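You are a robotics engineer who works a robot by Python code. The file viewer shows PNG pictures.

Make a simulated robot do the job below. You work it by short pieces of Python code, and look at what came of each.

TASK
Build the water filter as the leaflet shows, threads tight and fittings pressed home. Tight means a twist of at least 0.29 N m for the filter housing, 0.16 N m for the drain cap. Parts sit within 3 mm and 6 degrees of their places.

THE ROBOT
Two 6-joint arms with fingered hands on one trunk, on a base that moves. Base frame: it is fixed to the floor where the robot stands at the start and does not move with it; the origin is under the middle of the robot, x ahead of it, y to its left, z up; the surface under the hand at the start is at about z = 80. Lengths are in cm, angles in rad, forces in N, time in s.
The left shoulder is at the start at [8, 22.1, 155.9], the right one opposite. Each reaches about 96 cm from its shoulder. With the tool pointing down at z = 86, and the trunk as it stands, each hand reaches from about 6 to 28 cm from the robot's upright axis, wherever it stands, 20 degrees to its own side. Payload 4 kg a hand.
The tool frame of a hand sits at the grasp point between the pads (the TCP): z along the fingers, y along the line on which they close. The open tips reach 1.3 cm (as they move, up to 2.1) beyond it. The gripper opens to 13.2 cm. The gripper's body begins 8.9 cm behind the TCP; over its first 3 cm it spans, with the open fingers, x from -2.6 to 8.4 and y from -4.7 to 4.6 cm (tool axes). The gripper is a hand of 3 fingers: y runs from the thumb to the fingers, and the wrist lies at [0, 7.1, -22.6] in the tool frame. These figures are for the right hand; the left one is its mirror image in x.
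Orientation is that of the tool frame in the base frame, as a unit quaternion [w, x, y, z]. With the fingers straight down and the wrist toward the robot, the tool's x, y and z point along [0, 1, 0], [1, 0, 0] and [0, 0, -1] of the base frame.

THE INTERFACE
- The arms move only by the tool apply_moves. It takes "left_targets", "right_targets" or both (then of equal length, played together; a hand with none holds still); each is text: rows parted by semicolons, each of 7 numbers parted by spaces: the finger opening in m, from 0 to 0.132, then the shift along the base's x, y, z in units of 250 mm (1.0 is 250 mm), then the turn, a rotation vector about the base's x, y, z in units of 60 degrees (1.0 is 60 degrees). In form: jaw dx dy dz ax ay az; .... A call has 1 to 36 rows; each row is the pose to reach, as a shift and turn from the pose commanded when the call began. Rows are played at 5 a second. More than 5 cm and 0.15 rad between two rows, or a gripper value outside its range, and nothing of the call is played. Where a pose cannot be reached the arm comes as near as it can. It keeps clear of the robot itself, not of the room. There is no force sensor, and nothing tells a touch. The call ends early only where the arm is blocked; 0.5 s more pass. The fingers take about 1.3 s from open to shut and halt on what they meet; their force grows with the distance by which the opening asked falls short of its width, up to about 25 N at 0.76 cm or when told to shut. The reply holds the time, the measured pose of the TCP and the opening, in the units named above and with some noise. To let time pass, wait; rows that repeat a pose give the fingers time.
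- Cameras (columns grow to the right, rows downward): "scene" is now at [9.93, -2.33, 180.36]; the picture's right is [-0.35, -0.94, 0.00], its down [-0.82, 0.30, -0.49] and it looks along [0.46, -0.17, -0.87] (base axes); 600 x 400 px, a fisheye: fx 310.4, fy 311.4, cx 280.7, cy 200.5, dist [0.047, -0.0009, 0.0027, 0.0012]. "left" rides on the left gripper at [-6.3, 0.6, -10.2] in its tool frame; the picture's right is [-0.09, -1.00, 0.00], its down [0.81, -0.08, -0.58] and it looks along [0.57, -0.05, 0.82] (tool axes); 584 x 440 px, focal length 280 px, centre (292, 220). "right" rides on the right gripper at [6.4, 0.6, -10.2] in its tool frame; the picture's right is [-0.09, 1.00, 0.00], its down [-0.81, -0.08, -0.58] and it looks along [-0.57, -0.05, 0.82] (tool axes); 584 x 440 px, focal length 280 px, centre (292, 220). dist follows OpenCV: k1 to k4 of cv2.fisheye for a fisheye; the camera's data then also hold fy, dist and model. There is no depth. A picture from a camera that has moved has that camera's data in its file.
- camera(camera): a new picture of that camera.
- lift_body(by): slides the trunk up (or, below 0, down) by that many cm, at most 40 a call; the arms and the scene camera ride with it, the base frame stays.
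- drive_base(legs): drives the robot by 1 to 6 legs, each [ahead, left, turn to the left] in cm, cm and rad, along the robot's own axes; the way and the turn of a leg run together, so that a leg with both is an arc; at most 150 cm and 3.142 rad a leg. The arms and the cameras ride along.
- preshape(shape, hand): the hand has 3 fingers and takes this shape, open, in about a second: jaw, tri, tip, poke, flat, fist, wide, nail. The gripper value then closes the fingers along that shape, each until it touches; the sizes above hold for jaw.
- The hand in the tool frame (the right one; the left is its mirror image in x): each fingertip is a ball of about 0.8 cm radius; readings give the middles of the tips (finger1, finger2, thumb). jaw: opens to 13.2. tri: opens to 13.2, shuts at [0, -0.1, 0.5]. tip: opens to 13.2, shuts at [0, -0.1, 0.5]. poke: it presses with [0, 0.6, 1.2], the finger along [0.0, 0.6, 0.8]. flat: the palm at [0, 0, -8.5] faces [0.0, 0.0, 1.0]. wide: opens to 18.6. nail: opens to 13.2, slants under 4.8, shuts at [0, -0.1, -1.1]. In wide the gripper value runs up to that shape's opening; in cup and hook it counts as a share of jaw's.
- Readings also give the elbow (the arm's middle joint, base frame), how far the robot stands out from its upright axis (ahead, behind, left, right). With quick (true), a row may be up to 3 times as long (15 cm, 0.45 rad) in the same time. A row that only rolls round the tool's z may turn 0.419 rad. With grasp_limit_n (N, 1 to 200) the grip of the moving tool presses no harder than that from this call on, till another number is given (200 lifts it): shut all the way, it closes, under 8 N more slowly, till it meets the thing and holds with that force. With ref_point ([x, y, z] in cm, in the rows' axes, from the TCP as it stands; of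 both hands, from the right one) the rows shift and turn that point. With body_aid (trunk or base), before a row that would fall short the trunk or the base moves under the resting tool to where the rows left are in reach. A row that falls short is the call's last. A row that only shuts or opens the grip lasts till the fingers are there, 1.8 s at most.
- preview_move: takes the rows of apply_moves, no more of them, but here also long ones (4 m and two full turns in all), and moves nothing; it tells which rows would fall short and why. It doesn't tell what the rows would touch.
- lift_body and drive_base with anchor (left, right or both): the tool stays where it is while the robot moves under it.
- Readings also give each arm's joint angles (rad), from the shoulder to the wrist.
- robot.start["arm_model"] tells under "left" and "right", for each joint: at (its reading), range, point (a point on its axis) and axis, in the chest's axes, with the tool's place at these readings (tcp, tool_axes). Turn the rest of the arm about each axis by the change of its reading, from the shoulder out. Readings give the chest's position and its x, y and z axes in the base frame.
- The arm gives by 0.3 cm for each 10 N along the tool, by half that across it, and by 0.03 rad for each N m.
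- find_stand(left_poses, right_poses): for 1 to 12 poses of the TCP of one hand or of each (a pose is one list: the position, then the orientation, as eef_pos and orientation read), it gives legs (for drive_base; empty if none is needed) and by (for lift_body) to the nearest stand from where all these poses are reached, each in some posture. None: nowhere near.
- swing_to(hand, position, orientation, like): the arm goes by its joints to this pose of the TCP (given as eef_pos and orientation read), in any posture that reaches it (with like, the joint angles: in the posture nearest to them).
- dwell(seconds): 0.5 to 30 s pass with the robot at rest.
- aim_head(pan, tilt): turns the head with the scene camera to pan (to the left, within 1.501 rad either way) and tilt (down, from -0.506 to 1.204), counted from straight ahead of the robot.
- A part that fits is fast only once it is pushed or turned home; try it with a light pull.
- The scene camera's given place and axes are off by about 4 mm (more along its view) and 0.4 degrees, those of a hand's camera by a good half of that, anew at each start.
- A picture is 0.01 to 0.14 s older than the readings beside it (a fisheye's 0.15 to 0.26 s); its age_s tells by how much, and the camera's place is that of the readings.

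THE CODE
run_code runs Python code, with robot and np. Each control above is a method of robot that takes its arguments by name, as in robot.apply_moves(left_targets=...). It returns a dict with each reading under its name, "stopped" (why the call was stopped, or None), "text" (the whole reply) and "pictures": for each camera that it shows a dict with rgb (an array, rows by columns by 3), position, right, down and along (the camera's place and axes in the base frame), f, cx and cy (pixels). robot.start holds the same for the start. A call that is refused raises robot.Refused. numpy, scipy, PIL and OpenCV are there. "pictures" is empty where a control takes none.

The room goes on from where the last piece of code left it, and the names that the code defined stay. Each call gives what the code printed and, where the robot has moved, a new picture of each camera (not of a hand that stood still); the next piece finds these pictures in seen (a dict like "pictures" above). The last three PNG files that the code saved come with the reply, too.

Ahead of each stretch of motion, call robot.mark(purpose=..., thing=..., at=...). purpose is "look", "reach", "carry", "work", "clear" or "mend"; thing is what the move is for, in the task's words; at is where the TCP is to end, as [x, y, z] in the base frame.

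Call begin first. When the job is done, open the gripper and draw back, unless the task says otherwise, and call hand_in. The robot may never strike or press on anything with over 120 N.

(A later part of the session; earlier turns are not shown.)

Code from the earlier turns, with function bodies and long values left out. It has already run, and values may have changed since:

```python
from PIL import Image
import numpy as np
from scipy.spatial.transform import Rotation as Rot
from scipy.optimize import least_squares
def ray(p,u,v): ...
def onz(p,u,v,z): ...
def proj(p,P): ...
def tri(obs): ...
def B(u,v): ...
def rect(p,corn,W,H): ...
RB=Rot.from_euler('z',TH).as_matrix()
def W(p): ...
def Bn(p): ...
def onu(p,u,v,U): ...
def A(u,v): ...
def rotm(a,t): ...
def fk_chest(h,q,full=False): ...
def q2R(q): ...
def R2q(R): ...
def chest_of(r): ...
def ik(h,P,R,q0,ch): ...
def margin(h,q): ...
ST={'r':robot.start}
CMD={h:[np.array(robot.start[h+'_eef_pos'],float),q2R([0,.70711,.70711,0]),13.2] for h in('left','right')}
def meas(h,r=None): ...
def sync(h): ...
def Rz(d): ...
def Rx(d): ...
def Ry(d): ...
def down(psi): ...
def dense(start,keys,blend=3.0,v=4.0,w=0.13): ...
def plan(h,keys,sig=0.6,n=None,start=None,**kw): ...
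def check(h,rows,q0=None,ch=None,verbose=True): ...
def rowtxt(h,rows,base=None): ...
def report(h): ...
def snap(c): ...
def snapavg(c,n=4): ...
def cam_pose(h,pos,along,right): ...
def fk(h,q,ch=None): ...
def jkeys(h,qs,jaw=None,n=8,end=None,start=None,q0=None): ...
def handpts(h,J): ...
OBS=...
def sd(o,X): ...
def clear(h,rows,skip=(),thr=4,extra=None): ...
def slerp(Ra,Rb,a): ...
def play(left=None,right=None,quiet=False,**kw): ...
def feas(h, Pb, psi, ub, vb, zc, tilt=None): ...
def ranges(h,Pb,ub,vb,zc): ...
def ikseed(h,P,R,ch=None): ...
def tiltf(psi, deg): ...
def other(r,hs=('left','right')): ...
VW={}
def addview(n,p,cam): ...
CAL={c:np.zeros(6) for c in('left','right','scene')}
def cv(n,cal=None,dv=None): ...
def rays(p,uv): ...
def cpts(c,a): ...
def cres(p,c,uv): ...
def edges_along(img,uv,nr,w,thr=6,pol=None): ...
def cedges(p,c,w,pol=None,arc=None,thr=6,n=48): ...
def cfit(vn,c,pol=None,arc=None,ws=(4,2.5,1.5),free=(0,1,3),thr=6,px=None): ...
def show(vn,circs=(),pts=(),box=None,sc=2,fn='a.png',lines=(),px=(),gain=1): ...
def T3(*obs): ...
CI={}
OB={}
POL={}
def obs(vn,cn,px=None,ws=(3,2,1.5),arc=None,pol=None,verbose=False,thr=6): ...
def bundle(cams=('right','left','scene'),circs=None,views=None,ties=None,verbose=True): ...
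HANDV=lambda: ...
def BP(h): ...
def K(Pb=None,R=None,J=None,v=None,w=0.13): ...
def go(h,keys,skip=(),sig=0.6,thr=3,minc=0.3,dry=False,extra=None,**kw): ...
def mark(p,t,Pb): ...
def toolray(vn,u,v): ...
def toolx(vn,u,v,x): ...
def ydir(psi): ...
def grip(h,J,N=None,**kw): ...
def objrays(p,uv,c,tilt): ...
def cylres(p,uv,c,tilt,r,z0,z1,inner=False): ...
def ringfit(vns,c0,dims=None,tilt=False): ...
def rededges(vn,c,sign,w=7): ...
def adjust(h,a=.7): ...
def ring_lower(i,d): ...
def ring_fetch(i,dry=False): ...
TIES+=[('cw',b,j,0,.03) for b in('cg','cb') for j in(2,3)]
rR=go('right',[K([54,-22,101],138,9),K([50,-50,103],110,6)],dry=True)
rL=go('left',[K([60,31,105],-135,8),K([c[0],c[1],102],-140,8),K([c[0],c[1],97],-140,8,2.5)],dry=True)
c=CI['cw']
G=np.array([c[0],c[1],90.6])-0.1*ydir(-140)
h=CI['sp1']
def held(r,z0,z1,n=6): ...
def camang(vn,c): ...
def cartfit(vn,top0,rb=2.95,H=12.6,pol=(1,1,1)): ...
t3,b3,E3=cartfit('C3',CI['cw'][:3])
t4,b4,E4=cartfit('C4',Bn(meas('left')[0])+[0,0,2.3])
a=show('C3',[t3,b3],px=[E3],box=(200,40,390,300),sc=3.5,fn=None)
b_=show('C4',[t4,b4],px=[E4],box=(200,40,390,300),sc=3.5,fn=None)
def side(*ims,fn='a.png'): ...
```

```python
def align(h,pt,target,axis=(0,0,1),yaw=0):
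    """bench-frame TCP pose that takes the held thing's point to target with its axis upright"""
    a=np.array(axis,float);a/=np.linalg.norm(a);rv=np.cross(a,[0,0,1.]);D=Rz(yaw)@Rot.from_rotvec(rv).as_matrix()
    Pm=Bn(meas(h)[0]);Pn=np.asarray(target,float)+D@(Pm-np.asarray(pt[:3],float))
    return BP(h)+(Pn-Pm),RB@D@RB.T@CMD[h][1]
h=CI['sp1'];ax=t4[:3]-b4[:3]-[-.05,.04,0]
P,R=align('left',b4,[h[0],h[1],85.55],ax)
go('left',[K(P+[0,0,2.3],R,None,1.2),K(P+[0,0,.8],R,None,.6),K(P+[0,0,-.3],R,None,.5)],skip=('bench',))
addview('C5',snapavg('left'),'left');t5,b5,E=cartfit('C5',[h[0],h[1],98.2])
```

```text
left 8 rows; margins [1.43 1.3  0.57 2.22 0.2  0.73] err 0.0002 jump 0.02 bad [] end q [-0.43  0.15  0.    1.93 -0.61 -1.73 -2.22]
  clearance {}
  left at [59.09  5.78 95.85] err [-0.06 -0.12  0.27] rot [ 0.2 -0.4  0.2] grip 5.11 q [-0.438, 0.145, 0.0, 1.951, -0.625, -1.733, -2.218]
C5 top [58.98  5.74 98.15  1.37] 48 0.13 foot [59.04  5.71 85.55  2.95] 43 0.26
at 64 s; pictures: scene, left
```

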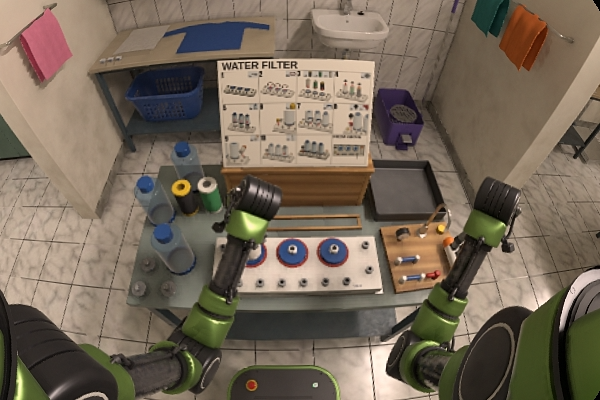

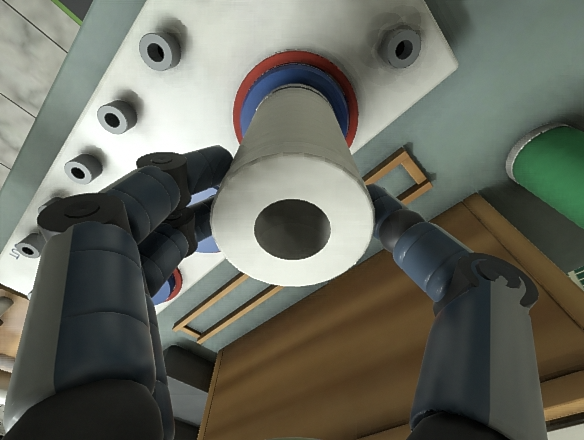

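```python
print([np.round(cfit('C5',CI[n],pol=(1,1,1))[0][:2]-CI[n][:2],2) for n in('p2','p3','p4','pBL')])
def cart_fetch(cn,name,i,prev):
    S=BP('left');mark('clear',prev+' cartridge',S+[0,0,6])
    play(left=[(W(S+[0,0,.25]),CMD['left'][1],8)],quiet=True)
    CMD['left'][0]=CMD['left'][0]+W([0,-.1,0])*0
    c=CI[cn];G=np.array([c[0],c[1],90.6]);h=CI['sp%d'%i]
    mark('reach',name+' cartridge',G)
    if not go('left',[K(S+[0,0,6],-140,8,2.5),K([S[0]+8,S[1]+6,103],-140,8),K(G+[-2,-2,9.5],-140,8),K(G+[0,0,6],-140,8,3),K(G,-140,8,2)],skip=(name,),minc=0.3):return
    vn='Cg'+cn;addview(vn,snapavg('left'),'left');t,b,E=cartfit(vn,c[:3])
    if np.linalg.norm(t[:2]-Bn(meas('left')[0])[:2])>.45:print('off');return
    grip('left',4.5,N=15);OBS.pop(name)
    mark('carry',name+' cartridge',[h[0],h[1],96])
    ok=go('left',[K(G+[0,0,3],-140,None,2),K([70,19,99],-140),K([69,h[1]+6,100],-140),K([h[0]+3,h[1]+.5,99.8],-140),K([h[0],h[1],99.5],-140,None,2.5)],extra=held(3,0,7.4),skip=('bench',),minc=0)
    vn='Ch'+cn;addview(vn,snapavg('left'),'left')
    for n in('p1','p2','p3','p4','p5','p6','pBL'):
        uv=proj(cv(vn),CI[n][:3])
        if 10<uv[0]<570 and 10<uv[1]<140 and not(200<uv[0]<390):obs(vn,n,ws=(6,2,1.5))
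    bundle(cams=('right','left'),views=HANDV(),verbose=False)
    t,b,E=cartfit(vn,Bn(meas('left')[0])+[0,0,2.1]);show(vn,[t,b],px=[E],box=(200,40,390,300),sc=3)
    return t,b
OBS['c1']=('cyl',*CI['sp1'][:2],3,85,98.2)
res=cart_fetch('cg','green',2,'white')
```

```text
[array([-0.02,  0.  ]), array([-0.02,  0.01]), array([-0.04, -0.01]), array([-0.03,  0.01])]
left 14 rows; margins [1.43 1.31 0.55 2.22 0.18 0.56] err 0.0002 jump 0.13 bad [] end q [-0.06  0.52  0.    1.24 -0.49 -1.26 -2.35]
  clearance {'c1': (0.8, 1, 0), 'chesttop': (1.9, 13, 3), 'chest': (2.7, 13, 3), 'leaf': (2.7, 12, 3), 'black': (2.9, 13, 9)}
  left at [78.42 19.56 90.76] err [ 0.06 -0.19  0.16] rot [ 0.1  0.1 -0.1] grip 7.88 q [-0.063, 0.506, 0.0, 1.265, -0.492, -1.265, -2.346]
Cgcg top [78.18 19.81 92.67  1.37] 48 0.14 foot [78.37 19.72 80.07  2.95] 29 0.27
  left at [78.43 19.57 90.74] err [ 0.07 -0.19  0.14] rot [ 0.2 -0.1 -0.1] grip 5.19 q [-0.063, 0.504, 0.0, 1.267, -0.492, -1.264, -2.346]
left 15 rows; margins [1.19 1.5  0.78 2.14 0.13 0.54] err 0.0002 jump 0.16 bad [] end q [-0.67  0.34  0.    1.79 -0.72 -1.88 -2.08]
  clearance {'chest': (2.7, 0, 3), 'leaf': (2.7, 0, 3), 'black': (2.4, 1, 19), 'chesttop': (1.9, 0, 3), 'spig2': (1.8, 14, 24)}
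  left at [59.16 -6.6  99.38] err [ 0.14 -0.25 -0.12] rot [ 0.2 -0.1  0. ] grip 5.17 q [-0.684, 0.342, 0.0, 1.791, -0.733, -1.885, -2.077]
worst [(0.29, ('V2', 'r1')), (0.27, ('R0', 'r3')), (0.2, ('V9', 'p2')), (0.19, ('V2', 'r2'))]
Chcg top [ 58.78  -6.58 101.57   1.37] 48 0.21 foot [59.22 -6.61 88.97  2.95] 37 0.33
at 73 s; pictures: scene, left, a.png
```

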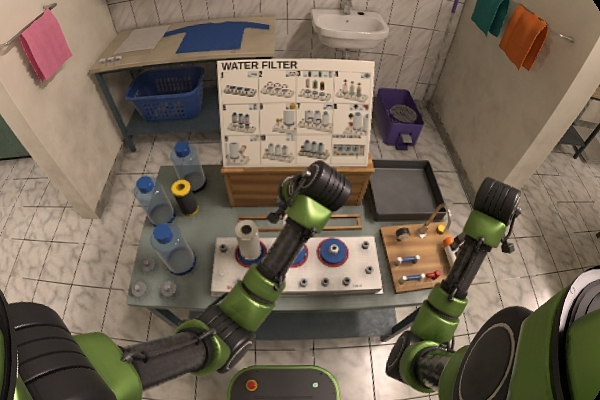

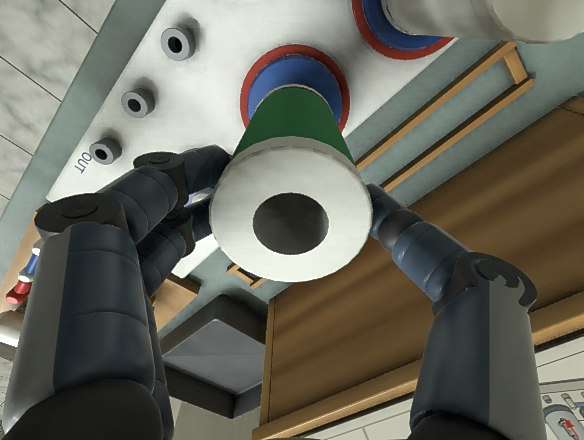

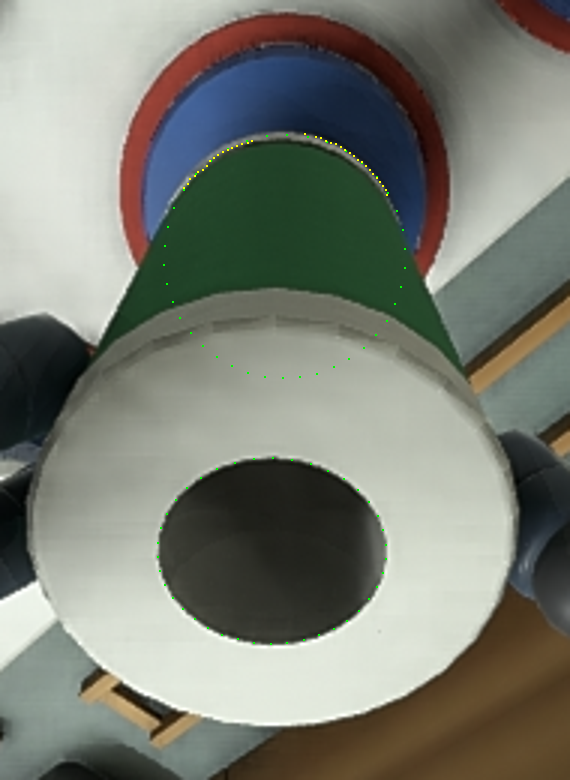

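```python
obs('C2','cw',ws=(6,2,1.5));obs('Cgcg','cg',ws=(6,2,1.5))
bundle(cams=('right','left'),views=HANDV(),verbose=['cg','sp2'])
def cartfit(vn,top0,rb=2.97,H=12.6,pol=(1,1,1),fpol=None):
    t,E,r=cfit(vn,np.r_[top0,1.37],pol=pol,ws=(8,3,1.5),free=(0,1,2))
    a=camang(vn,t);b,E2,r2=cfit(vn,np.r_[t[:2],t[2]-H,rb],pol=fpol,arc=(a-55,a+55),ws=(6,2,1.5),free=(0,1))
    print(vn,'top',np.round(t,2),len(E),round(r,2),'foot',np.round(b,2),len(E2),round(r2,2));return t,b,E2
cartfit('C5',[59,5.7,98.2],fpol=(-1,-1,-.3))
t,b,E=cartfit('Chcg',res[0][:3],fpol=(-1,-1,-.3))
def cart_lower(i,t,b):
    h=CI['sp%d'%i];P,R=align('left',b,[h[0],h[1],85.55],t[:3]-b[:3]-[-.04,.03,0])
    go('left',[K(P+[0,0,2.3],R,None,1.2),K(P+[0,0,.8],R,None,.6),K(P+[0,0,-.3],R,None,.5)],skip=('bench',))
    vn='Cl%d'%i;addview(vn,snapavg('left'),'left');return cartfit(vn,[h[0],h[1],98.2],fpol=(-1,-1,-.3))
cart_lower(2,t,b);
```

```text
right [-0.29 -0.09  0.02] [-0.19  0.1  -0.01] sd [0.04 0.1  0.13] [0.06 0.06 0.06]
left [-0.2   0.12 -0.02] [ 0.08  0.11 -0.4 ] sd [0.06 0.1  0.14] [0.09 0.09 0.09]
  cg [78.34 19.75 92.62  1.37] sd [0.06 0.05 0.16] 5
  sp2 [59.01 -6.35 87.13  0.67] sd [0.03 0.03 0.16] 7
worst [(0.29, ('V2', 'r1')), (0.27, ('R0', 'r3')), (0.2, ('V9', 'p2')), (0.19, ('V2', 'r2'))]
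C5 top [59.07  5.71 98.12  1.37] 48 0.14 foot [59.11  5.68 85.52  2.97] 47 0.22
Chcg top [ 58.81  -6.59 101.55   1.37] 48 0.2 foot [59.11 -6.66 88.95  2.97] 48 0.22
left 8 rows; margins [1.2  1.46 0.78 2.14 0.13 0.92] err 0.0002 jump 0.02 bad [] end q [-0.66  0.31  0.    1.72 -0.69 -1.82 -2.03]
  clearance {}
  left at [59.09 -6.18 95.96] err [-0.04 -0.11  0.16] rot [ 0.1 -0.2  0. ] grip 5.17 q [-0.674, 0.311, 0.0, 1.73, -0.703, -1.824, -2.026]
Cl2 top [58.81 -6.22 97.99  1.37] 48 0.13 foot [58.86 -6.26 85.39  2.97] 48 0.22
at 75 s; pictures: scene, left
```

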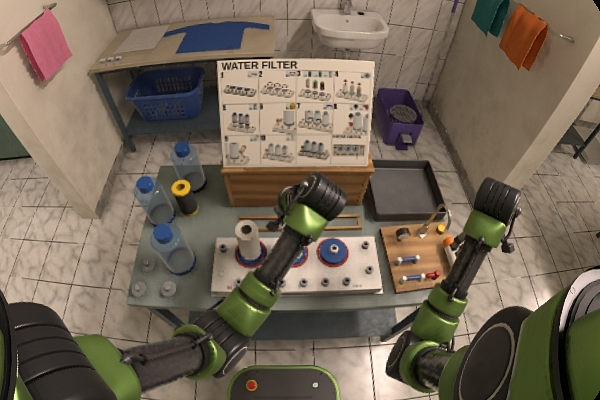

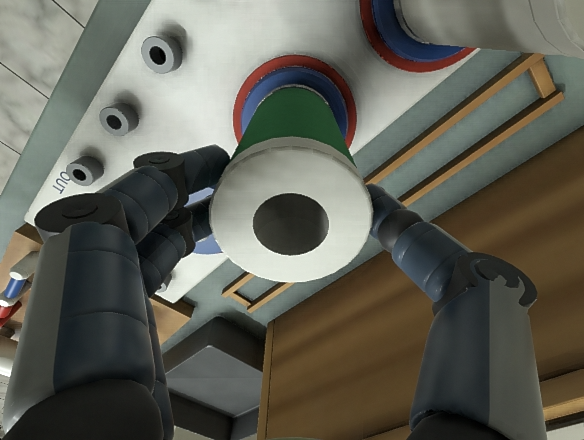

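```python
OBS['c2']=('cyl',*CI['sp2'][:2],3,85,98.2)
def cart_fetch(cn,name,i,prev):
    S=BP('left');mark('clear',prev+' cartridge',S+[0,0,6])
    play(left=[(W(S+[0,0,.25]),CMD['left'][1],8)],quiet=True)
    c=CI[cn];G=np.array([c[0],c[1],90.5])+[-.05,.15,0];h=CI['sp%d'%i]
    mark('reach',name+' cartridge',G)
    if not go('left',[K(S+[0,0,6.3],-140,8,2.5),K([S[0]+8,S[1]+10,103],-140,8),K(G+[-3,-4,12],-140,8),K(G+[0,0,7],-140,8,3),K(G,-140,8,2)],skip=(name,),minc=0.3):return
    vn='Cg'+cn;addview(vn,snapavg('left'),'left');t,b,E=cartfit(vn,c[:3])
    if np.linalg.norm(t[:2]-Bn(meas('left')[0])[:2])>.45:print('off');return
    grip('left',4.5,N=15);OBS.pop(name)
    mark('carry',name+' cartridge',[h[0],h[1],96])
    ok=go('left',[K(G+[0,0,3],-140,None,2),K([70,19,99],-140),K([69,h[1]+6,100],-140),K([h[0]+3,h[1]+.5,99.8],-140),K([h[0],h[1]+.2,99.5],-140,None,2.5)],extra=held(3,0,7.4),skip=('bench',),minc=0)
    vn='Ch'+cn;addview(vn,snapavg('left'),'left')
    for n in('p1','p2','p3','p4','p5','p6','pBL'):
        uv=proj(cv(vn),CI[n][:3])
        if 10<uv[0]<570 and 10<uv[1]<140 and not(200<uv[0]<390):obs(vn,n,ws=(6,2,1.5))
    bundle(cams=('right','left'),views=HANDV(),verbose=False)
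    t,b,E=cartfit(vn,Bn(meas('left')[0])+[0,0,2.1],fpol=(-1,-1,.5));show(vn,[t,b],px=[E],box=(200,40,390,300),sc=3)
    return t,b
res=cart_fetch('cb','black',3,'green')
```

```text
left 19 rows; margins [1.2  1.47 0.74 2.14 0.1  0.42] err 0.0002 jump 0.08 bad [] end q [ 0.1   0.48  0.    1.29 -0.4  -1.2  -2.5 ]
  clearance {'c2': (0.8, 1, 0), 'hs3': (2.9, 17, 10), 'hs2k': (1.8, 18, 15), 'hs2': (2.9, 18, 15)}
  left at [77.47 28.2  90.32] err [ 0.12 -0.07 -0.18] rot [ 0.4  0.  -0.1] grip 7.87 q [0.093, 0.478, 0.0, 1.304, -0.41, -1.204, -2.496]
Cgcb top [77.41 28.18 92.6   1.37] 48 0.15 foot [77.59 28.01 80.    2.97] 38 0.31
  left at [77.47 28.21 90.32] err [ 0.12 -0.06 -0.18] rot [ 0.3  0.1 -0.1] grip 5.18 q [0.093, 0.478, 0.0, 1.304, -0.41, -1.204, -2.496]
left 18 rows; margins [1.03 1.51 0.82 2.12 0.12 0.48] err 0.0001 jump 0.12 bad [] end q [-0.84  0.55  0.    1.46 -0.74 -1.89 -1.88]
  clearance {'hs2': (2.7, 0, 19), 'hs2k': (2.1, 0, 15), 'spig3': (1.8, 17, 24)}
  left at [ 59.01 -18.25  99.39] err [ 0.04 -0.12 -0.11] rot [ 0.4 -0.2 -0.1] grip 5.13 q [-0.85, 0.541, 0.0, 1.468, -0.75, -1.888, -1.876]
worst [(0.29, ('V2', 'r1')), (0.27, ('R0', 'r3')), (0.2, ('V9', 'p2')), (0.2, ('R0', 'r1'))]
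Chcb top [ 58.92 -18.59 101.72   1.37] 48 0.29 foot [ 58.98 -18.31  89.12   2.97] 47 0.24
at 85 s; pictures: scene, left, a.png
```

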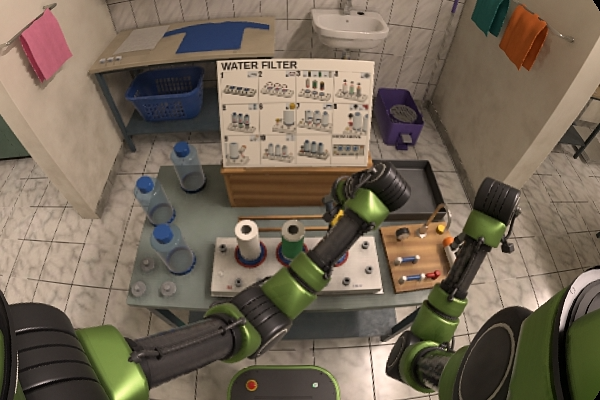

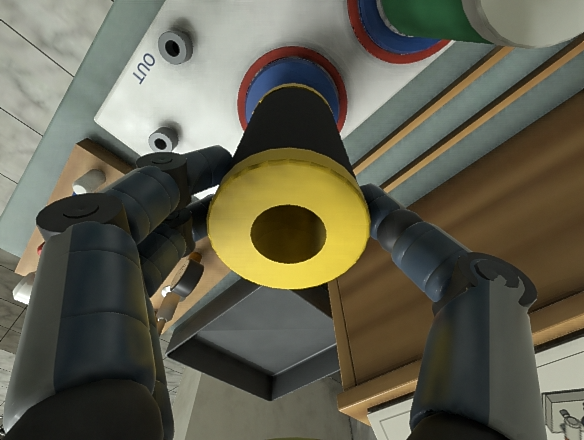

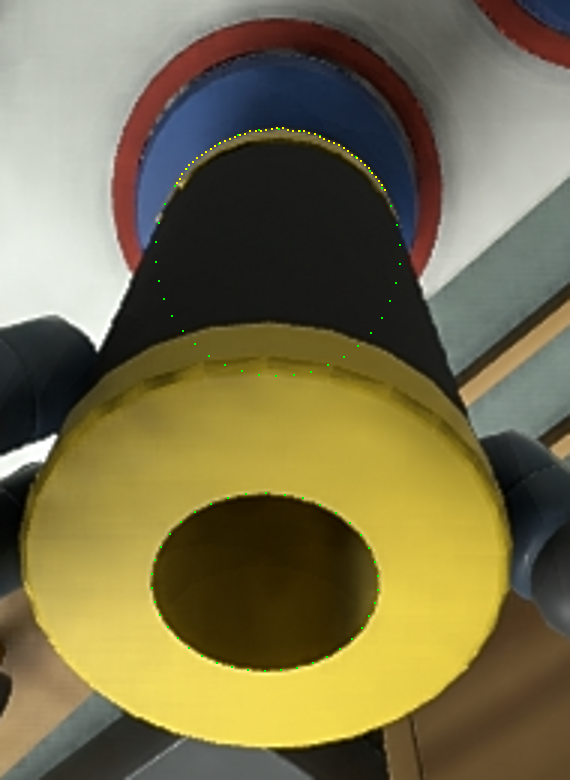

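```python
cart_lower(3,*res);OBS['c3']=('cyl',*CI['sp3'][:2],3,85,98.2)
for n,a,b in(('A',(312,107.5),(290,72.5)),('B',(207,26),(223,131.5))):
    X,e=T3(('L0',*a),('VL2',*b));print(n,X,e)
a=show('L0',box=(160,0,360,150),sc=4.5,fn=None,gain=1.3);b=show('VL2',box=(190,30,360,180),sc=4.5,fn=None,gain=1.3);side(a,b)
```

```text
left 8 rows; margins [1.03 1.63 1.1  2.13 0.13 1.13] err 0.0001 jump 0.02 bad [] end q [-0.83  0.5   0.    1.42 -0.7  -1.81 -1.81]
  clearance {}
  left at [ 58.87 -18.15  95.77] err [-0.11 -0.25  0.14] rot [ 0.2 -0.1 -0.1] grip 5.13 q [-0.84, 0.496, 0.0, 1.436, -0.71, -1.817, -1.812]
Cl3 top [ 58.75 -18.34  98.14   1.37] 48 0.12 foot [ 58.84 -18.45  85.54   2.97] 43 0.19
A [47.822 39.896 82.448] [array([ 2. , -0.7]), array([1.5, 0.3])]
B [ 48.968  36.839 102.739] [array([292.4, 237.9]), array([28.8, 61.3])]
at 87 s; pictures: scene, left, a.png
```

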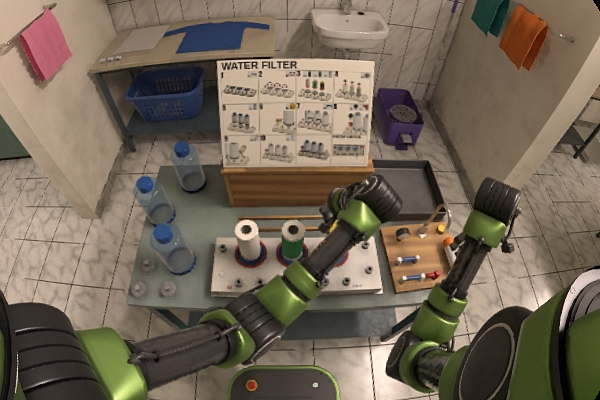

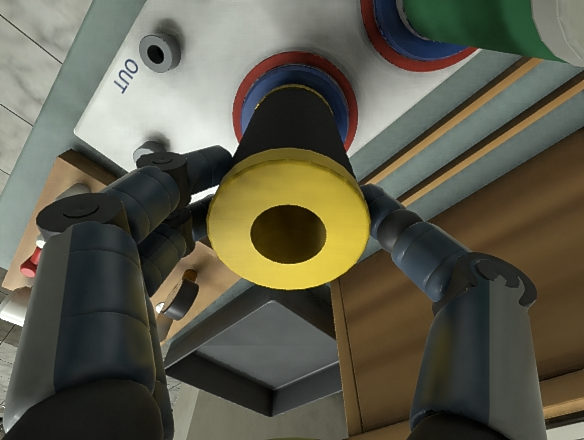

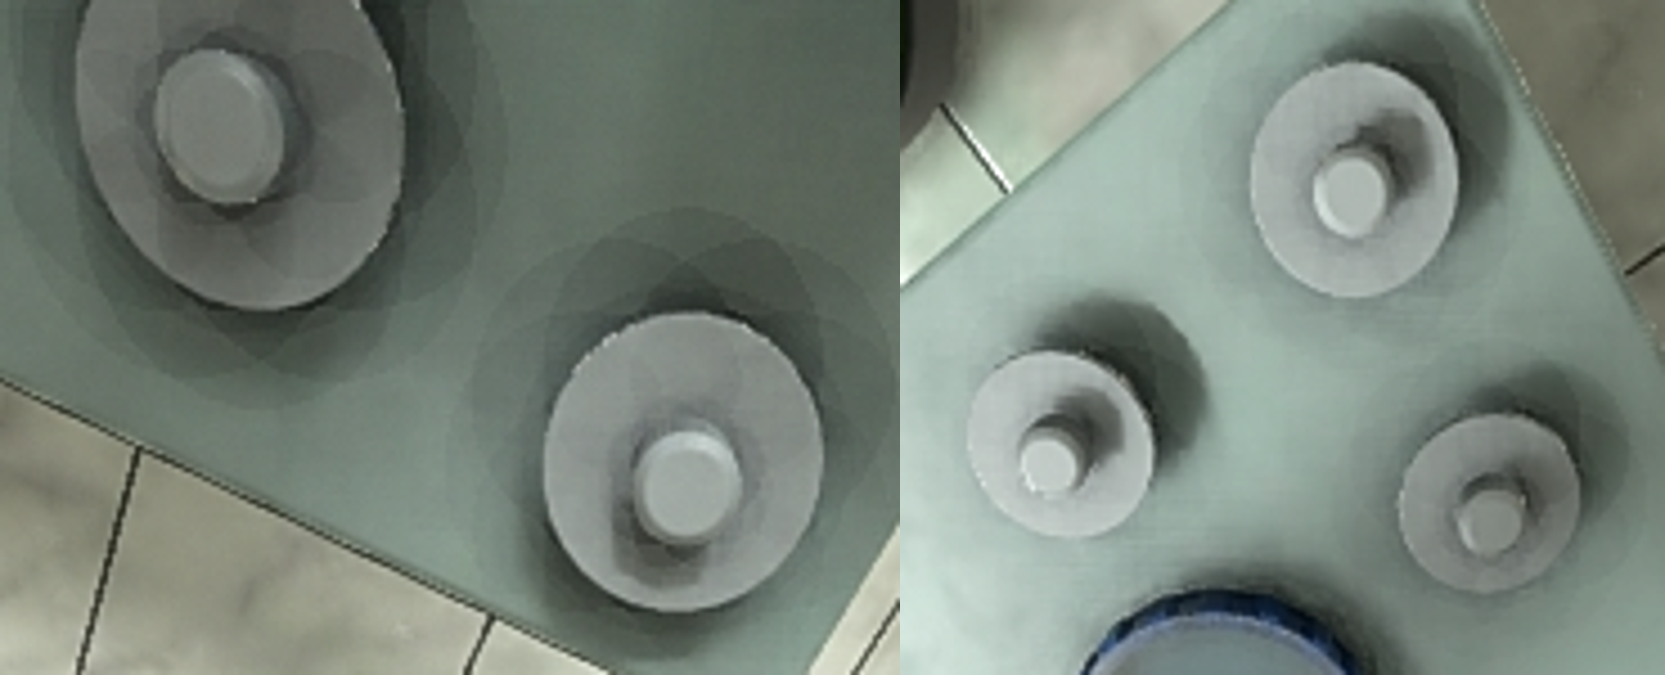

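```python
for n,a,b in(('A',(311.5,102),(291,69.5)),('B',(213,19),(225.5,128.5)),('C',None,(321,141.5))):
    X=onz(cv('VL2'),*b,81.3);CI['d'+n]=np.r_[X,2.35];POL['d'+n]=(-1,0.5,-1)
    obs('VL2','d'+n,b,ws=(4,2,1.5),thr=2,verbose=True);obs('VL1','d'+n,ws=(4,2,1.5),thr=2,verbose=True)
    if a:obs('L0','d'+n,a,ws=(6,3,1.5),thr=2,verbose=True)
for n,a,b in(('A',(312.5,107.5),(290,73)),('B',(208,26),(223,133)),('C',None,(321,146))):
    X=onz(cv('VL2'),*b,82.6);CI['n'+n]=np.r_[X,.75];POL['n'+n]=(-1,-1,-1)
    obs('VL2','n'+n,b,ws=(2,1.5),thr=2,verbose=True)
    if a:obs('L0','n'+n,a,ws=(3,1.5),thr=2,verbose=True)
TIES+=[(k+'A',k+b,j,0,.02) for k in 'dn' for b in'BC' for j in(2,3)]+[('d'+b,'n'+b,j,0,.03) for b in'ABC' for j in(0,1)]
bundle(cams=('right','left'),views=HANDV(),verbose=['dA','dB','dC','nA','nB','nC'])
```

```text
VL2 dA [47.71 39.82 81.3   2.43] 48 0.16
VL1 dA [47.75 39.83 81.3   2.43] 48 0.18
L0 dA [47.93 40.03 81.3   2.47] 48 0.2
VL2 dB [48.35 30.02 81.3   2.41] 46 0.24
VL1 dB [48.39 30.03 81.3   2.41] 48 0.21
L0 dB [56.36 38.6  81.3   2.48] 34 0.22
VL2 dC [56.06 38.42 81.3   2.43] 46 0.24
VL1 dC [56.11 38.42 81.3   2.43] 47 0.25
VL2 nA [47.74 39.71 82.6   0.8 ] 44 0.3
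L0 nA [47.92 39.93 82.6   0.83] 37 0.33
VL2 nB [48.36 29.94 82.6   0.7 ] 40 0.19
L0 nB [56.43 38.51 82.6   0.81] 28 0.32
VL2 nC [55.98 38.38 82.6   0.84] 41 0.3
right [-1.24  0.12 -0.5 ] [ 0.19  1.05 -2.06] sd [0.03 0.09 0.13] [0.06 0.06 0.06]
left [ 0.57 -3.88  1.88] [-12.26  -7.64  -5.54] sd [0.03 0.09 0.13] [0.07 0.08 0.08]
  dA [ 44.77  36.2  104.13   7.26] sd [0.04 0.04 0.18] 3
  dB [ 49.38  38.29 104.18   6.75] sd [0.04 0.04 0.18] 3
  dC [ 48.22  36.72 104.11   7.28] sd [0.05 0.04 0.18] 2
  nA [ 45.17  36.15 102.74   6.65] sd [0.04 0.04 0.17] 2
  nB [ 49.97  38.78 102.72   6.3 ] sd [0.05 0.05 0.17] 2
  nC [ 48.01  36.47 102.75   6.57] sd [0.06 0.05 0.17] 1
worst [(23.64, ('L0', 'dB')), (16.82, ('VL2', 'dA')), (16.68, ('VL1', 'dA')), (16.5, ('L0', 'nB'))]
at 87 s; pictures: none, as the robot has not moved
```

```python
OB['L0','dC']=OB.pop(('L0','dB'));OB['L0','nC']=OB.pop(('L0','nB'))
CAL['right']=np.r_[-.29,-.09,.02,np.radians([-.19,.1,-.01])];CAL['left']=np.r_[-.2,.12,-.02,np.radians([.08,.11,-.4])]
for v in VW:VW[v]['dv']=np.zeros(6)
for n,x in dict(cb=(77.41,28.1,92.65,1.37),cg=(78.34,19.72,92.65,1.37),cw=(68.45,24,92.65,1.37),p1=(49.53,8.73,85.75,.51),p2=(49.51,2.7,85.75,.51),p3=(49.49,-3.3,85.75,.51),p4=(49.49,-9.3,85.75,.51),p5=(49.46,-15.3,85.75,.51),p6=(49.44,-21.3,85.75,.51),pBL=(60.28,14,85.75,.5),pBR=(60.63,-28.34,85.75,.5),pFR=(52.61,-28.3,85.75,.5),r1=(71.07,3.73,81.58,4.77),r2=(71.06,-9.29,81.58,4.77),r3=(71.07,-22.28,81.58,4.77),sp1=(59.05,5.68,87.15,.67),sp2=(59.01,-6.35,87.15,.67),sp3=(58.96,-18.33,87.15,.67),dA=(47.8,39.9,81.3,2.43),dB=(48.4,30,81.3,2.43),dC=(56.1,38.5,81.3,2.43),nA=(47.8,39.9,82.6,.8),nB=(48.4,30,82.6,.8),nC=(56.1,38.5,82.6,.8)).items():CI[n]=np.array(x,float)
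import copy
_bundle=bundle
def bundle(**kw):
    bak=(copy.deepcopy(CAL),copy.deepcopy(CI),{v:VW[v]['dv'].copy() for v in VW})
    kw.setdefault('cams',('right','left'));kw.setdefault('views',HANDV());_bundle(**kw)
    if max(np.abs(CAL[c][:3]-bak[0][c][:3]).max() for c in CAL)>.3 or max(np.abs(VW[v]['dv'][:3]).max() for v in VW)>.4:
        print('BUNDLE REJECTED');CAL.update(bak[0]);CI.update(bak[1])
        for v in VW:VW[v]['dv']=bak[2][v]
bundle(verbose=['dA','dB','dC','nA','nB','nC','sp1','sp3','p1','p6'])
```

```text
right [-0.31 -0.1   0.11] [-0.22  0.03  0.08] sd [0.03 0.09 0.13] [0.06 0.06 0.06]
left [-0.1   0.19  0.12] [ 0.12  0.08 -0.26] sd [0.05 0.1  0.13] [0.09 0.09 0.08]
  dA [47.83 39.91 82.12  2.36] sd [0.04 0.04 0.24] 3
  dB [48.42 30.35 82.11  2.36] sd [0.03 0.07 0.24] 2
  dC [55.93 38.52 82.12  2.37] sd [0.07 0.04 0.24] 3
  nA [47.84 39.82 83.39  0.77] sd [0.04 0.04 0.23] 2
  nB [48.42 30.31 83.4   0.75] sd [0.03 0.07 0.24] 1
  nC [55.95 38.46 83.38  0.78] sd [0.07 0.04 0.24] 2
  p1 [49.64  8.73 85.64  0.51] sd [0.04 0.03 0.16] 2
  p6 [ 49.51 -21.26  85.64   0.51] sd [0.04 0.04 0.16] 3
  sp1 [59.14  5.67 87.06  0.67] sd [0.03 0.03 0.16] 9
  sp3 [ 59.03 -18.31  87.06   0.66] sd [0.03 0.03 0.16] 4
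worst [(0.54, ('VL2', 'nC')), (0.43, ('L0', 'nC')), (0.37, ('VL2', 'nA')), (0.35, ('L0', 'nA'))]
at 87 s; pictures: none, as the robot has not moved
```

```python
for k in list(OB):
    if k[1] in('nA','nB','nC') or k[0]=='L0':OB.pop(k)
for n in 'ABC':CI['d'+n][2]=81.7
TIES+=[('dA','cw',2,-11,.3)]
bundle(verbose=['dA','dB','dC','sp1','sp3'])
S=BP('left');mark('clear','black cartridge',S+[0,0,6])
play(left=[(W(S+[0,0,.25]),CMD['left'][1],8)],quiet=True)
c=CI['dB'];mark('reach','cartridge cap',[c[0],c[1],83.2])
go('left',[K(S+[0,0,6.3],-140,8,2.5),K([55,0,103],-140,6),K([49,22,102],-130,4),K([c[0]-.5,c[1],95],-125,3.6),K([c[0],c[1],88],-125,3.6,3)])
addview('D1',snapavg('left'),'left')
show('D1',[CI['d'+n] for n in'ABC'],box=(150,0,584,280),sc=3,gain=1.3)
```

```text
right [-0.28 -0.1   0.03] [-0.19  0.08  0.02] sd [0.04 0.1  0.13] [0.06 0.06 0.06]
left [-0.19  0.12  0.  ] [ 0.07  0.12 -0.35] sd [0.06 0.1  0.14] [0.09 0.09 0.08]
  dA [47.7  39.86 81.62  2.4 ] sd [0.06 0.07 0.32] 2
  dB [48.34 30.15 81.62  2.39] sd [0.06 0.12 0.32] 2
  dC [55.97 38.46 81.62  2.4 ] sd [0.11 0.07 0.32] 2
  sp1 [59.05  5.68 87.11  0.67] sd [0.03 0.04 0.16] 9
  sp3 [ 58.97 -18.33  87.11   0.66] sd [0.04 0.04 0.16] 4
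worst [(0.29, ('V2', 'r1')), (0.27, ('R0', 'r3')), (0.25, ('VL2', 'dB')), (0.25, ('VL1', 'dC'))]
left 20 rows; margins [1.04 0.9  0.15 2.1  0.03 0.51] err 0.0000 jump 0.13 bad [] end q [ 0.21 -0.26  0.    2.13 -0.47 -1.35 -2.4 ]
  clearance {'c3': (0.7, 1, 0), 'c2': (2.8, 4, 8), 'hs1': (3.0, 19, 12)}
  left at [48.48 30.24 87.83] err [ 0.15  0.09 -0.17] rot [ 0.1 -0.1  0. ] grip 3.67 q [0.202, -0.265, 0.0, 2.138, -0.473, -1.353, -2.398]
at 92 s; pictures: scene, left, a.png
```

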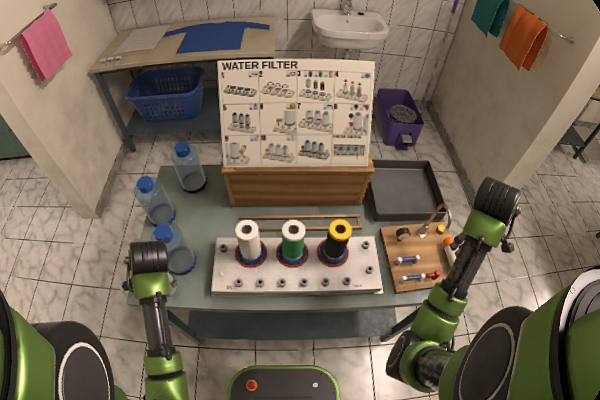

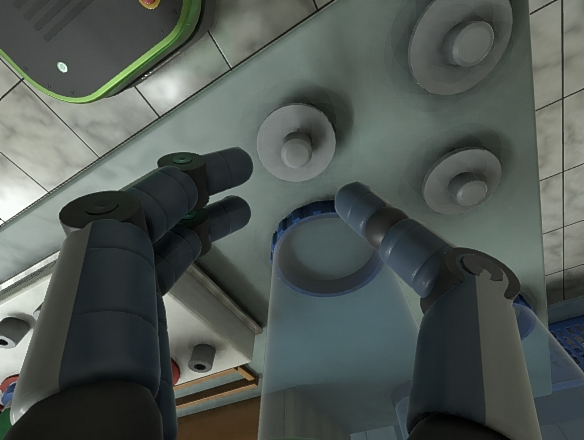

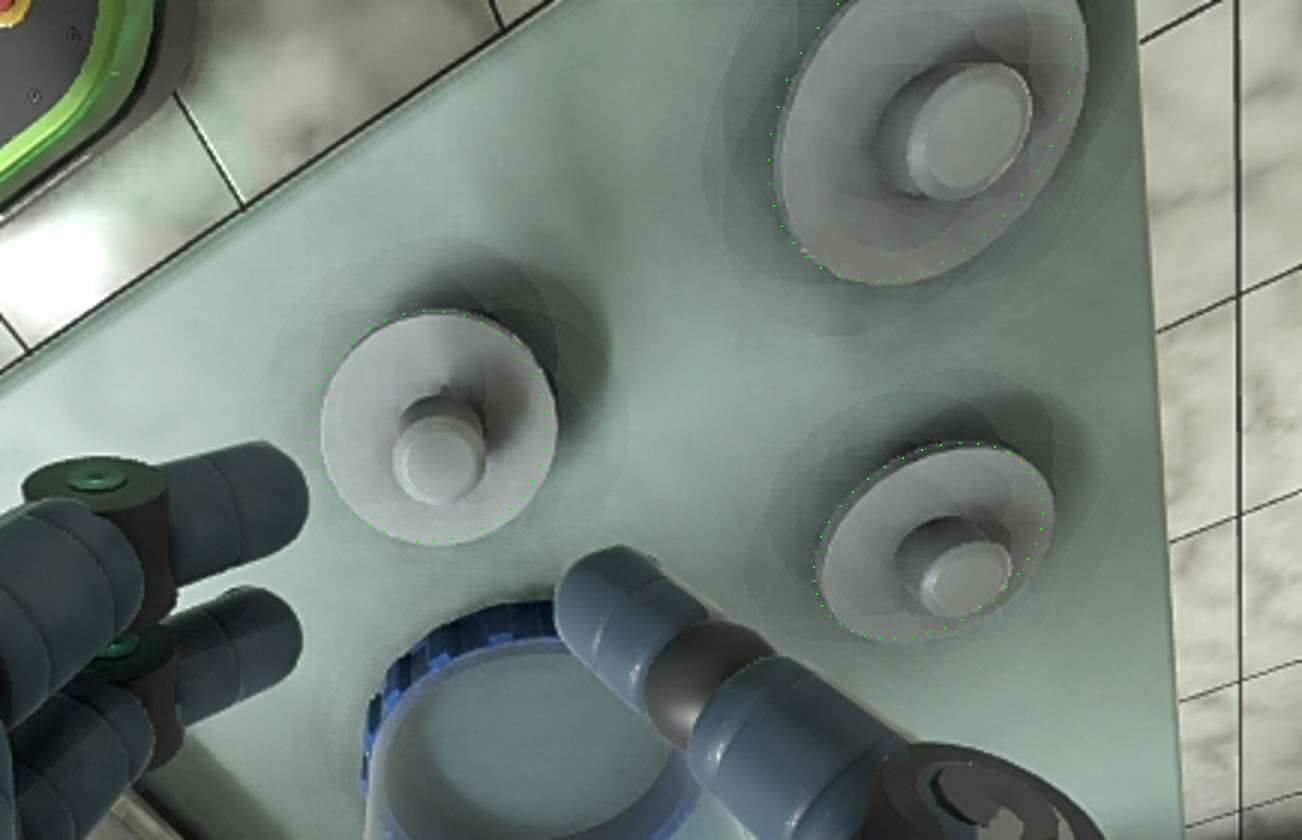

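```python
for n in'ABC':obs('D1','d'+n,ws=(4,2,1.5),thr=2,verbose=True,pol=(-1,-.6,-1))
TIES.pop()
bundle(verbose=['dA','dB','dC'])
for n,px in(('A',(150+966/3,131/3)),('B',(150+437/3,461/3)),('C',(150+965/3,580/3))):
    o,d=ray(cv('D1'),*px);c=CI['d'+n];t=((c[:2]-o[:2])@d[:2])/(d[:2]@d[:2]);print(n,o+t*d)
    print(cfit('D1',np.r_[c[:2],83.3,.85],pol=(-1,-1,-1),free=(2,3),thr=2,ws=(4,2,1.5))[::2])
for n,px in(('f1 distal joint',(182,159)),('f1 2nd',(100,207))):print(n,toolx('D1',*px,-2.05))
print(ST['r']['left_fingertips'])
```

```text
D1 dA [47.86 40.04 81.62  2.42] 33 0.19
D1 dB [48.47 30.27 81.62  2.41] 43 0.19
D1 dC [56.19 38.63 81.62  2.42] 39 0.18
right [-0.28 -0.11  0.03] [-0.19  0.07  0.03] sd [0.04 0.09 0.13] [0.06 0.06 0.06]
left [-0.2   0.11 -0.01] [ 0.06  0.15 -0.32] sd [0.06 0.1  0.14] [0.08 0.09 0.08]
  dA [47.7  39.89 81.94  2.38] sd [0.06 0.06 0.19] 3
  dB [48.31 30.29 81.95  2.37] sd [0.05 0.07 0.19] 3
  dC [55.88 38.51 81.94  2.38] sd [0.07 0.06 0.19] 3
worst [(0.29, ('V2', 'r1')), (0.27, ('R0', 'r3')), (0.25, ('VL2', 'dB')), (0.25, ('VL1', 'dC'))]
A [47.678 39.901 83.11 ]
(array([47.695, 39.889, 83.172,  0.891]), np.float64(0.22529466658177263))
B [48.307 30.279 83.182]
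(array([48.311, 30.287, 83.147,  0.876]), np.float64(0.20965103191394324))
C [55.875 38.514 83.21 ]
(array([55.877, 38.508, 83.171,  0.892]), np.float64(0.2710745532375757))
f1 distal joint [-2.05   4.182 -1.58 ]
f1 2nd [-2.05   5.121 -4.757]
[[-1.25, 2.66, 0.47], [1.19, 2.64, 0.5], [0.03, -2.74, 0.35]]
at 92 s; pictures: none, as the robot has not moved
```

```python
def cap_pick(n,psi,via=()):
    c=CI['d'+n];G=np.array([c[0],c[1],83.2])-0.22*ydir(psi)
    mark('reach','cartridge cap',G)
    if not go('left',list(via)+[K(G+[0,0,2],psi,3.4,2),K(G,psi,3.4,1)],skip=('bench',)):return None
    addview('Dg'+n,snapavg('left'),'left');print(cfit('Dg'+n,c,pol=(-1,-.6,-1),thr=2)[::2])
    grip('left',0.3,N=8);print(ST['r']['left_fingertips']);return G
adjust('left')
G=cap_pick('B',-125)
def cap_carry(n,i,G,psi):
    h=CI['sp%d'%i];T=np.array([h[0],h[1],102.6])-0.22*ydir(-140);mark('carry','cartridge cap',T-[0,0,3])
    go('left',[K(G+[0,0,3],psi,None,2),K([48,G[1]-2,99],psi),K([49,20,103],-135),K([T[0]-4,T[1]+4,103.3],-140),K(T,-140,None,2.5)],skip=('bench',),extra=np.array([(0,0,1.5,2.4)]),minc=0)
    vn='Dh'+n;addview(vn,snapavg('left'),'left');return vn
if G is not None:
    vn=cap_carry('B',1,G,-125);show(vn,box=(170,60,420,300),sc=4,gain=1.2)
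```

```text
left 6 rows; margins [1.65 0.88 0.46 2.38 0.67 0.61] err 0.0000 jump 0.04 bad [] end q [ 0.22 -0.27  0.    2.   -0.49 -1.22 -2.34]
  clearance {'hs1': (2.2, 2, 14)}
  left at [48.44 30.27 83.25] err [-0.   -0.19  0.05] rot [ 0.2 -0.3 -0. ] grip 3.53 q [0.208, -0.281, 0.0, 2.014, -0.49, -1.225, -2.335]
(array([48.215, 30.287, 81.945,  2.427]), np.float64(0.3736274402738878))
  left at [48.44 30.27 83.25] err [-0.   -0.19  0.05] rot [ 0.2 -0.3  0. ] grip 1.16 q [0.208, -0.281, 0.0, 2.014, -0.49, -1.225, -2.335]
[[-1.2, 1.17, 0.52], [1.24, 1.26, 0.38], [0.02, -1.43, 0.32]]
left 15 rows; margins [1.43 0.88 0.13 2.2  0.11 0.49] err 0.0002 jump 0.11 bad [] end q [-0.44  0.24  0.    2.04 -0.66 -1.87 -2.33]
  clearance {'hs1': (2.2, 0, 14), 'c1': (0.5, 14, 19)}
  left at [ 59.17   5.66 102.73] err [-0.05 -0.17  0.13] rot [ 0.3  0.2 -0.1] grip 0.91 q [-0.447, 0.234, 0.0, 2.059, -0.668, -1.888, -2.339]
at 99 s; pictures: scene, left, a.png
```

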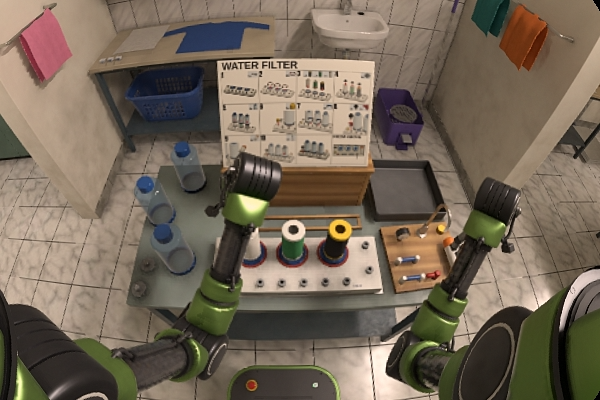

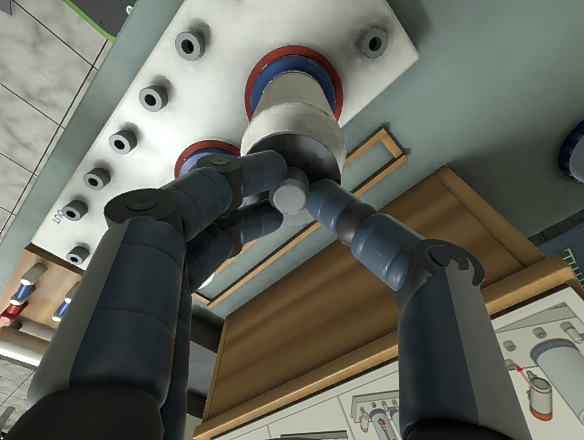

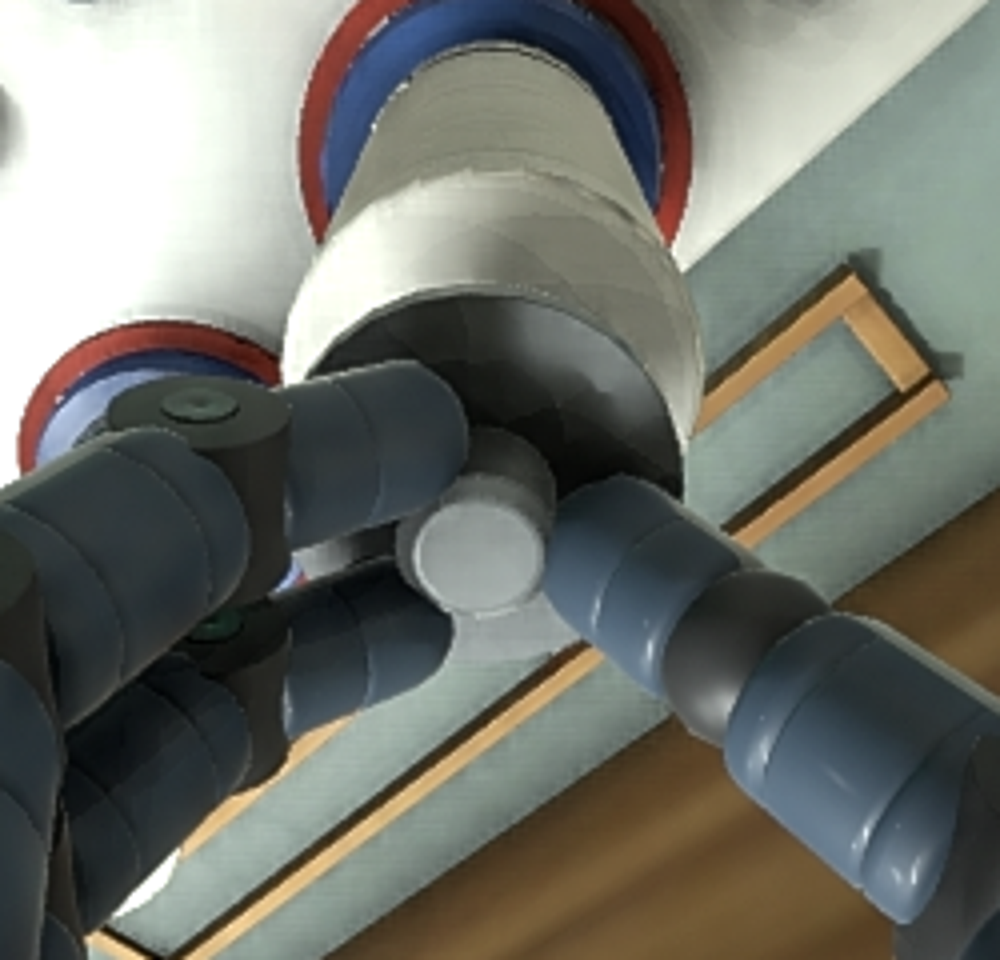

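```python
def tcirc(c,tilt,r,dz,a):
    Rt=Rot.from_rotvec([tilt[0],tilt[1],0]).as_matrix()
    return c+np.c_[r*np.cos(a),r*np.sin(a),np.full(len(a),dz)]@Rt.T
def tedges(p,c,tilt,r,dz,arc,w,pol,thr=3,n=40):
    a=np.radians(np.linspace(*arc,n));uv=proj(p,tcirc(c,tilt,r,dz,a));tg=proj(p,tcirc(c,tilt,r,dz,a+.01))-uv
    nr=np.c_[tg[:,1],-tg[:,0]];nr/=np.linalg.norm(nr,axis=1)[:,None];nr*=np.sign(((uv-proj(p,tcirc(c,tilt,0,dz,a)))*nr).sum(1))[:,None]
    return edges_along(p['img'],uv,nr,w,thr,pol)
def bodyfit(vn,c0,parts,tilt0=(0,0),ws=(6,3,1.5),zs=.15,ts=.3):
    """parts: (r,dz,arc relative to the camera's bearing,pol); fits origin and lean"""
    p=cv(vn);x=np.r_[c0,tilt0].astype(float);a0=camang(vn,x)
    for w in ws:
        Es=[tedges(p,x[:3],x[3:],r,dz,(a0+arc[0],a0+arc[1]),w,pol) for r,dz,arc,pol in parts]
        f=lambda x:np.concatenate([cylres(p,E,x[:3],x[3:],r,dz,dz+1e-4) for E,(r,dz,_,_) in zip(Es,parts) if len(E)]+[[(x[2]-c0[2])/zs*1.5],x[3:]/ts])
        s=least_squares(f,x,loss='cauchy',f_scale=.5);x=s.x
    print(vn,'origin',np.round(x[:3],2),'lean',np.round(np.degrees(x[3:]),1),'n',[len(E) for E in Es],'med',np.round(np.median(np.abs(s.fun)),2))
    return x,Es
def axis_of(x): return Rot.from_rotvec([x[3],x[4],0]).apply([0,0,1.])
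Pm=Bn(meas('left')[0]);c0=Pm+.22*ydir(-140)+[0,0,-1.4]
kt=onz(cv('DhB'),170+477/4-.5,60+558/4-.5,Pm[2]-.08);print('knob top',kt,'tcp',Pm)
CAPP=[(2.4,0,(-55,85),(1,1,1)),(0.75,1.35,(-180,180),(-1,-1,-1))]
x,Es=bodyfit('DhB',np.r_[c0[:2]-.1*ydir(-140)[:2],c0[2]],CAPP,tilt0=np.radians(8)*np.array([.64,-.77]))
x0,Es0=bodyfit('DgB',np.r_[CI['dB'][:2],81.85],[(2.4,0,(-55,85),(-1,-.6,-1)),(0.75,1.35,(-180,180),(-1,-1,-1))])
ct,E,r=cfit('DhB',np.r_[CI['sp1'][:2],98.1,3.0],arc=(camang('DhB',x)+50,camang('DhB',x)+100),pol=(-1,-1,-1),free=(0,1));print(ct,r)
side(show('DgB',px=Es0,box=(220,100,370,260),sc=5,gain=1.3,fn=None),show('DhB',[np.r_[CI['sp1'][:2],98.1,3.0]],px=Es,box=(220,100,370,260),sc=5,gain=1.3,fn=None))
```

```text
knob top [ 58.816   5.525 102.65 ] tcp [ 59.168   5.659 102.73 ]
DhB origin [ 58.79   5.62 101.34] lean [4.3 3.1] n [28, 35] med 0.51
DgB origin [48.13 30.37 82.52] lean [-2.4 -9.8] n [24, 35] med 0.2
[58.995  5.695 98.1    3.   ] 0.23247812761473308
at 99 s; pictures: a.png
```

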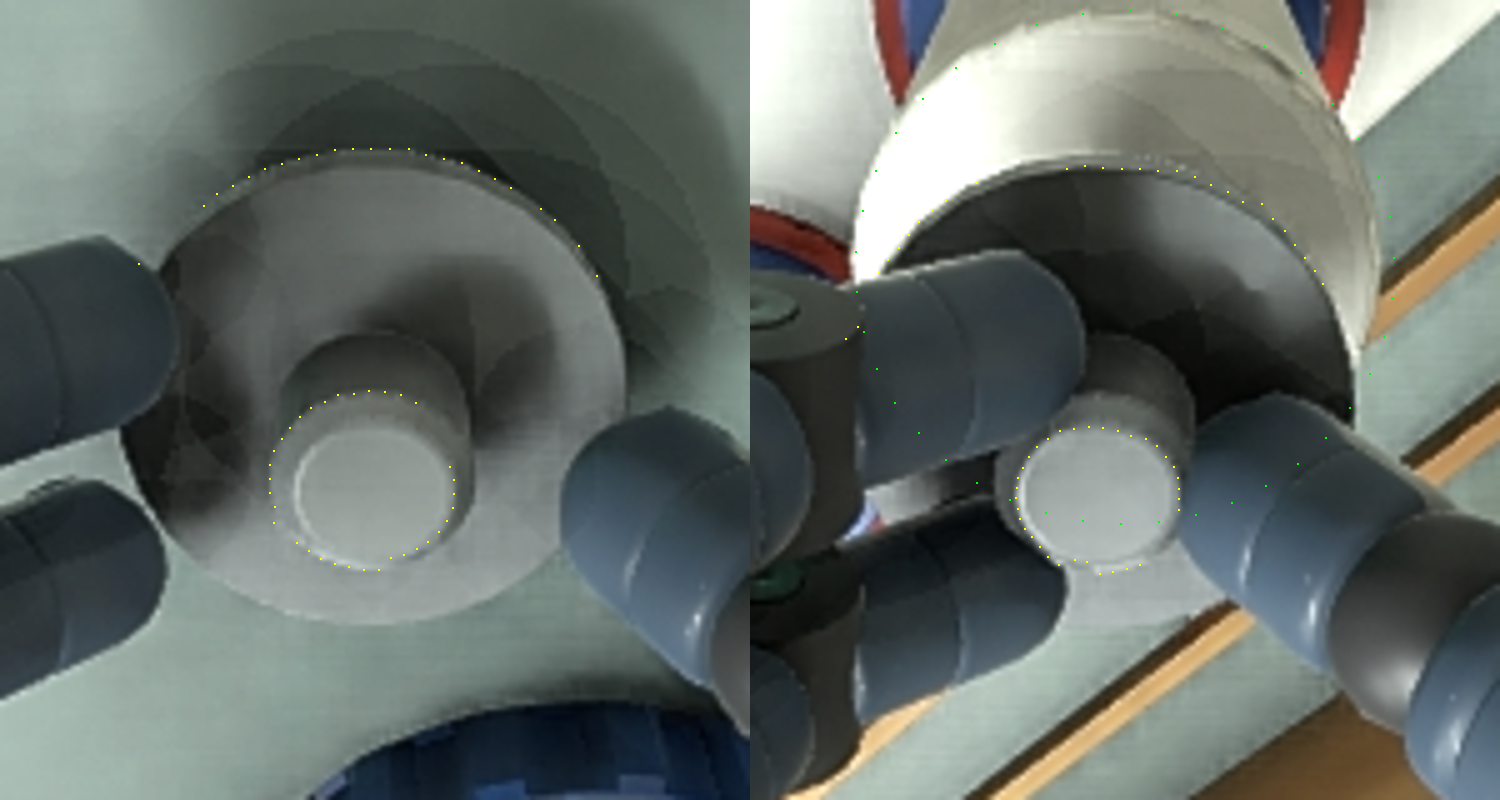

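```python
def cap_lower(i,d):
    dz=Bn(meas('left')[0])[2]-BP('left')[2];T=BP('left')+[d[0],d[1],0]
    go('left',[K([T[0],T[1],101.5],-140,None,.8),K([T[0],T[1],99.55],-140,None,.5)],skip=('bench','c%d'%i))
    vn='Dl%d'%i;addview(vn,snapavg('left'),'left');show(vn,[np.r_[CI['sp%d'%i][:2],98.1,3.0],np.r_[CI['sp%d'%i][:2],98.5,2.4]],box=(200,100,390,270),sc=4.5,gain=1.2)
cap_lower(1,(.12,.16))
```

```text
left 8 rows; margins [1.43 1.35 0.52 2.21 0.14 0.67] err 0.0002 jump 0.02 bad [] end q [-0.43  0.2   0.    2.   -0.64 -1.8  -2.29]
  clearance {}
  left at [59.17  5.69 99.63] err [-0.17 -0.3   0.08] rot [ 0.1 -0.  -0.1] grip 0.98 q [-0.445, 0.19, 0.0, 2.019, -0.653, -1.819, -2.285]
at 101 s; pictures: scene, left, a.png
```

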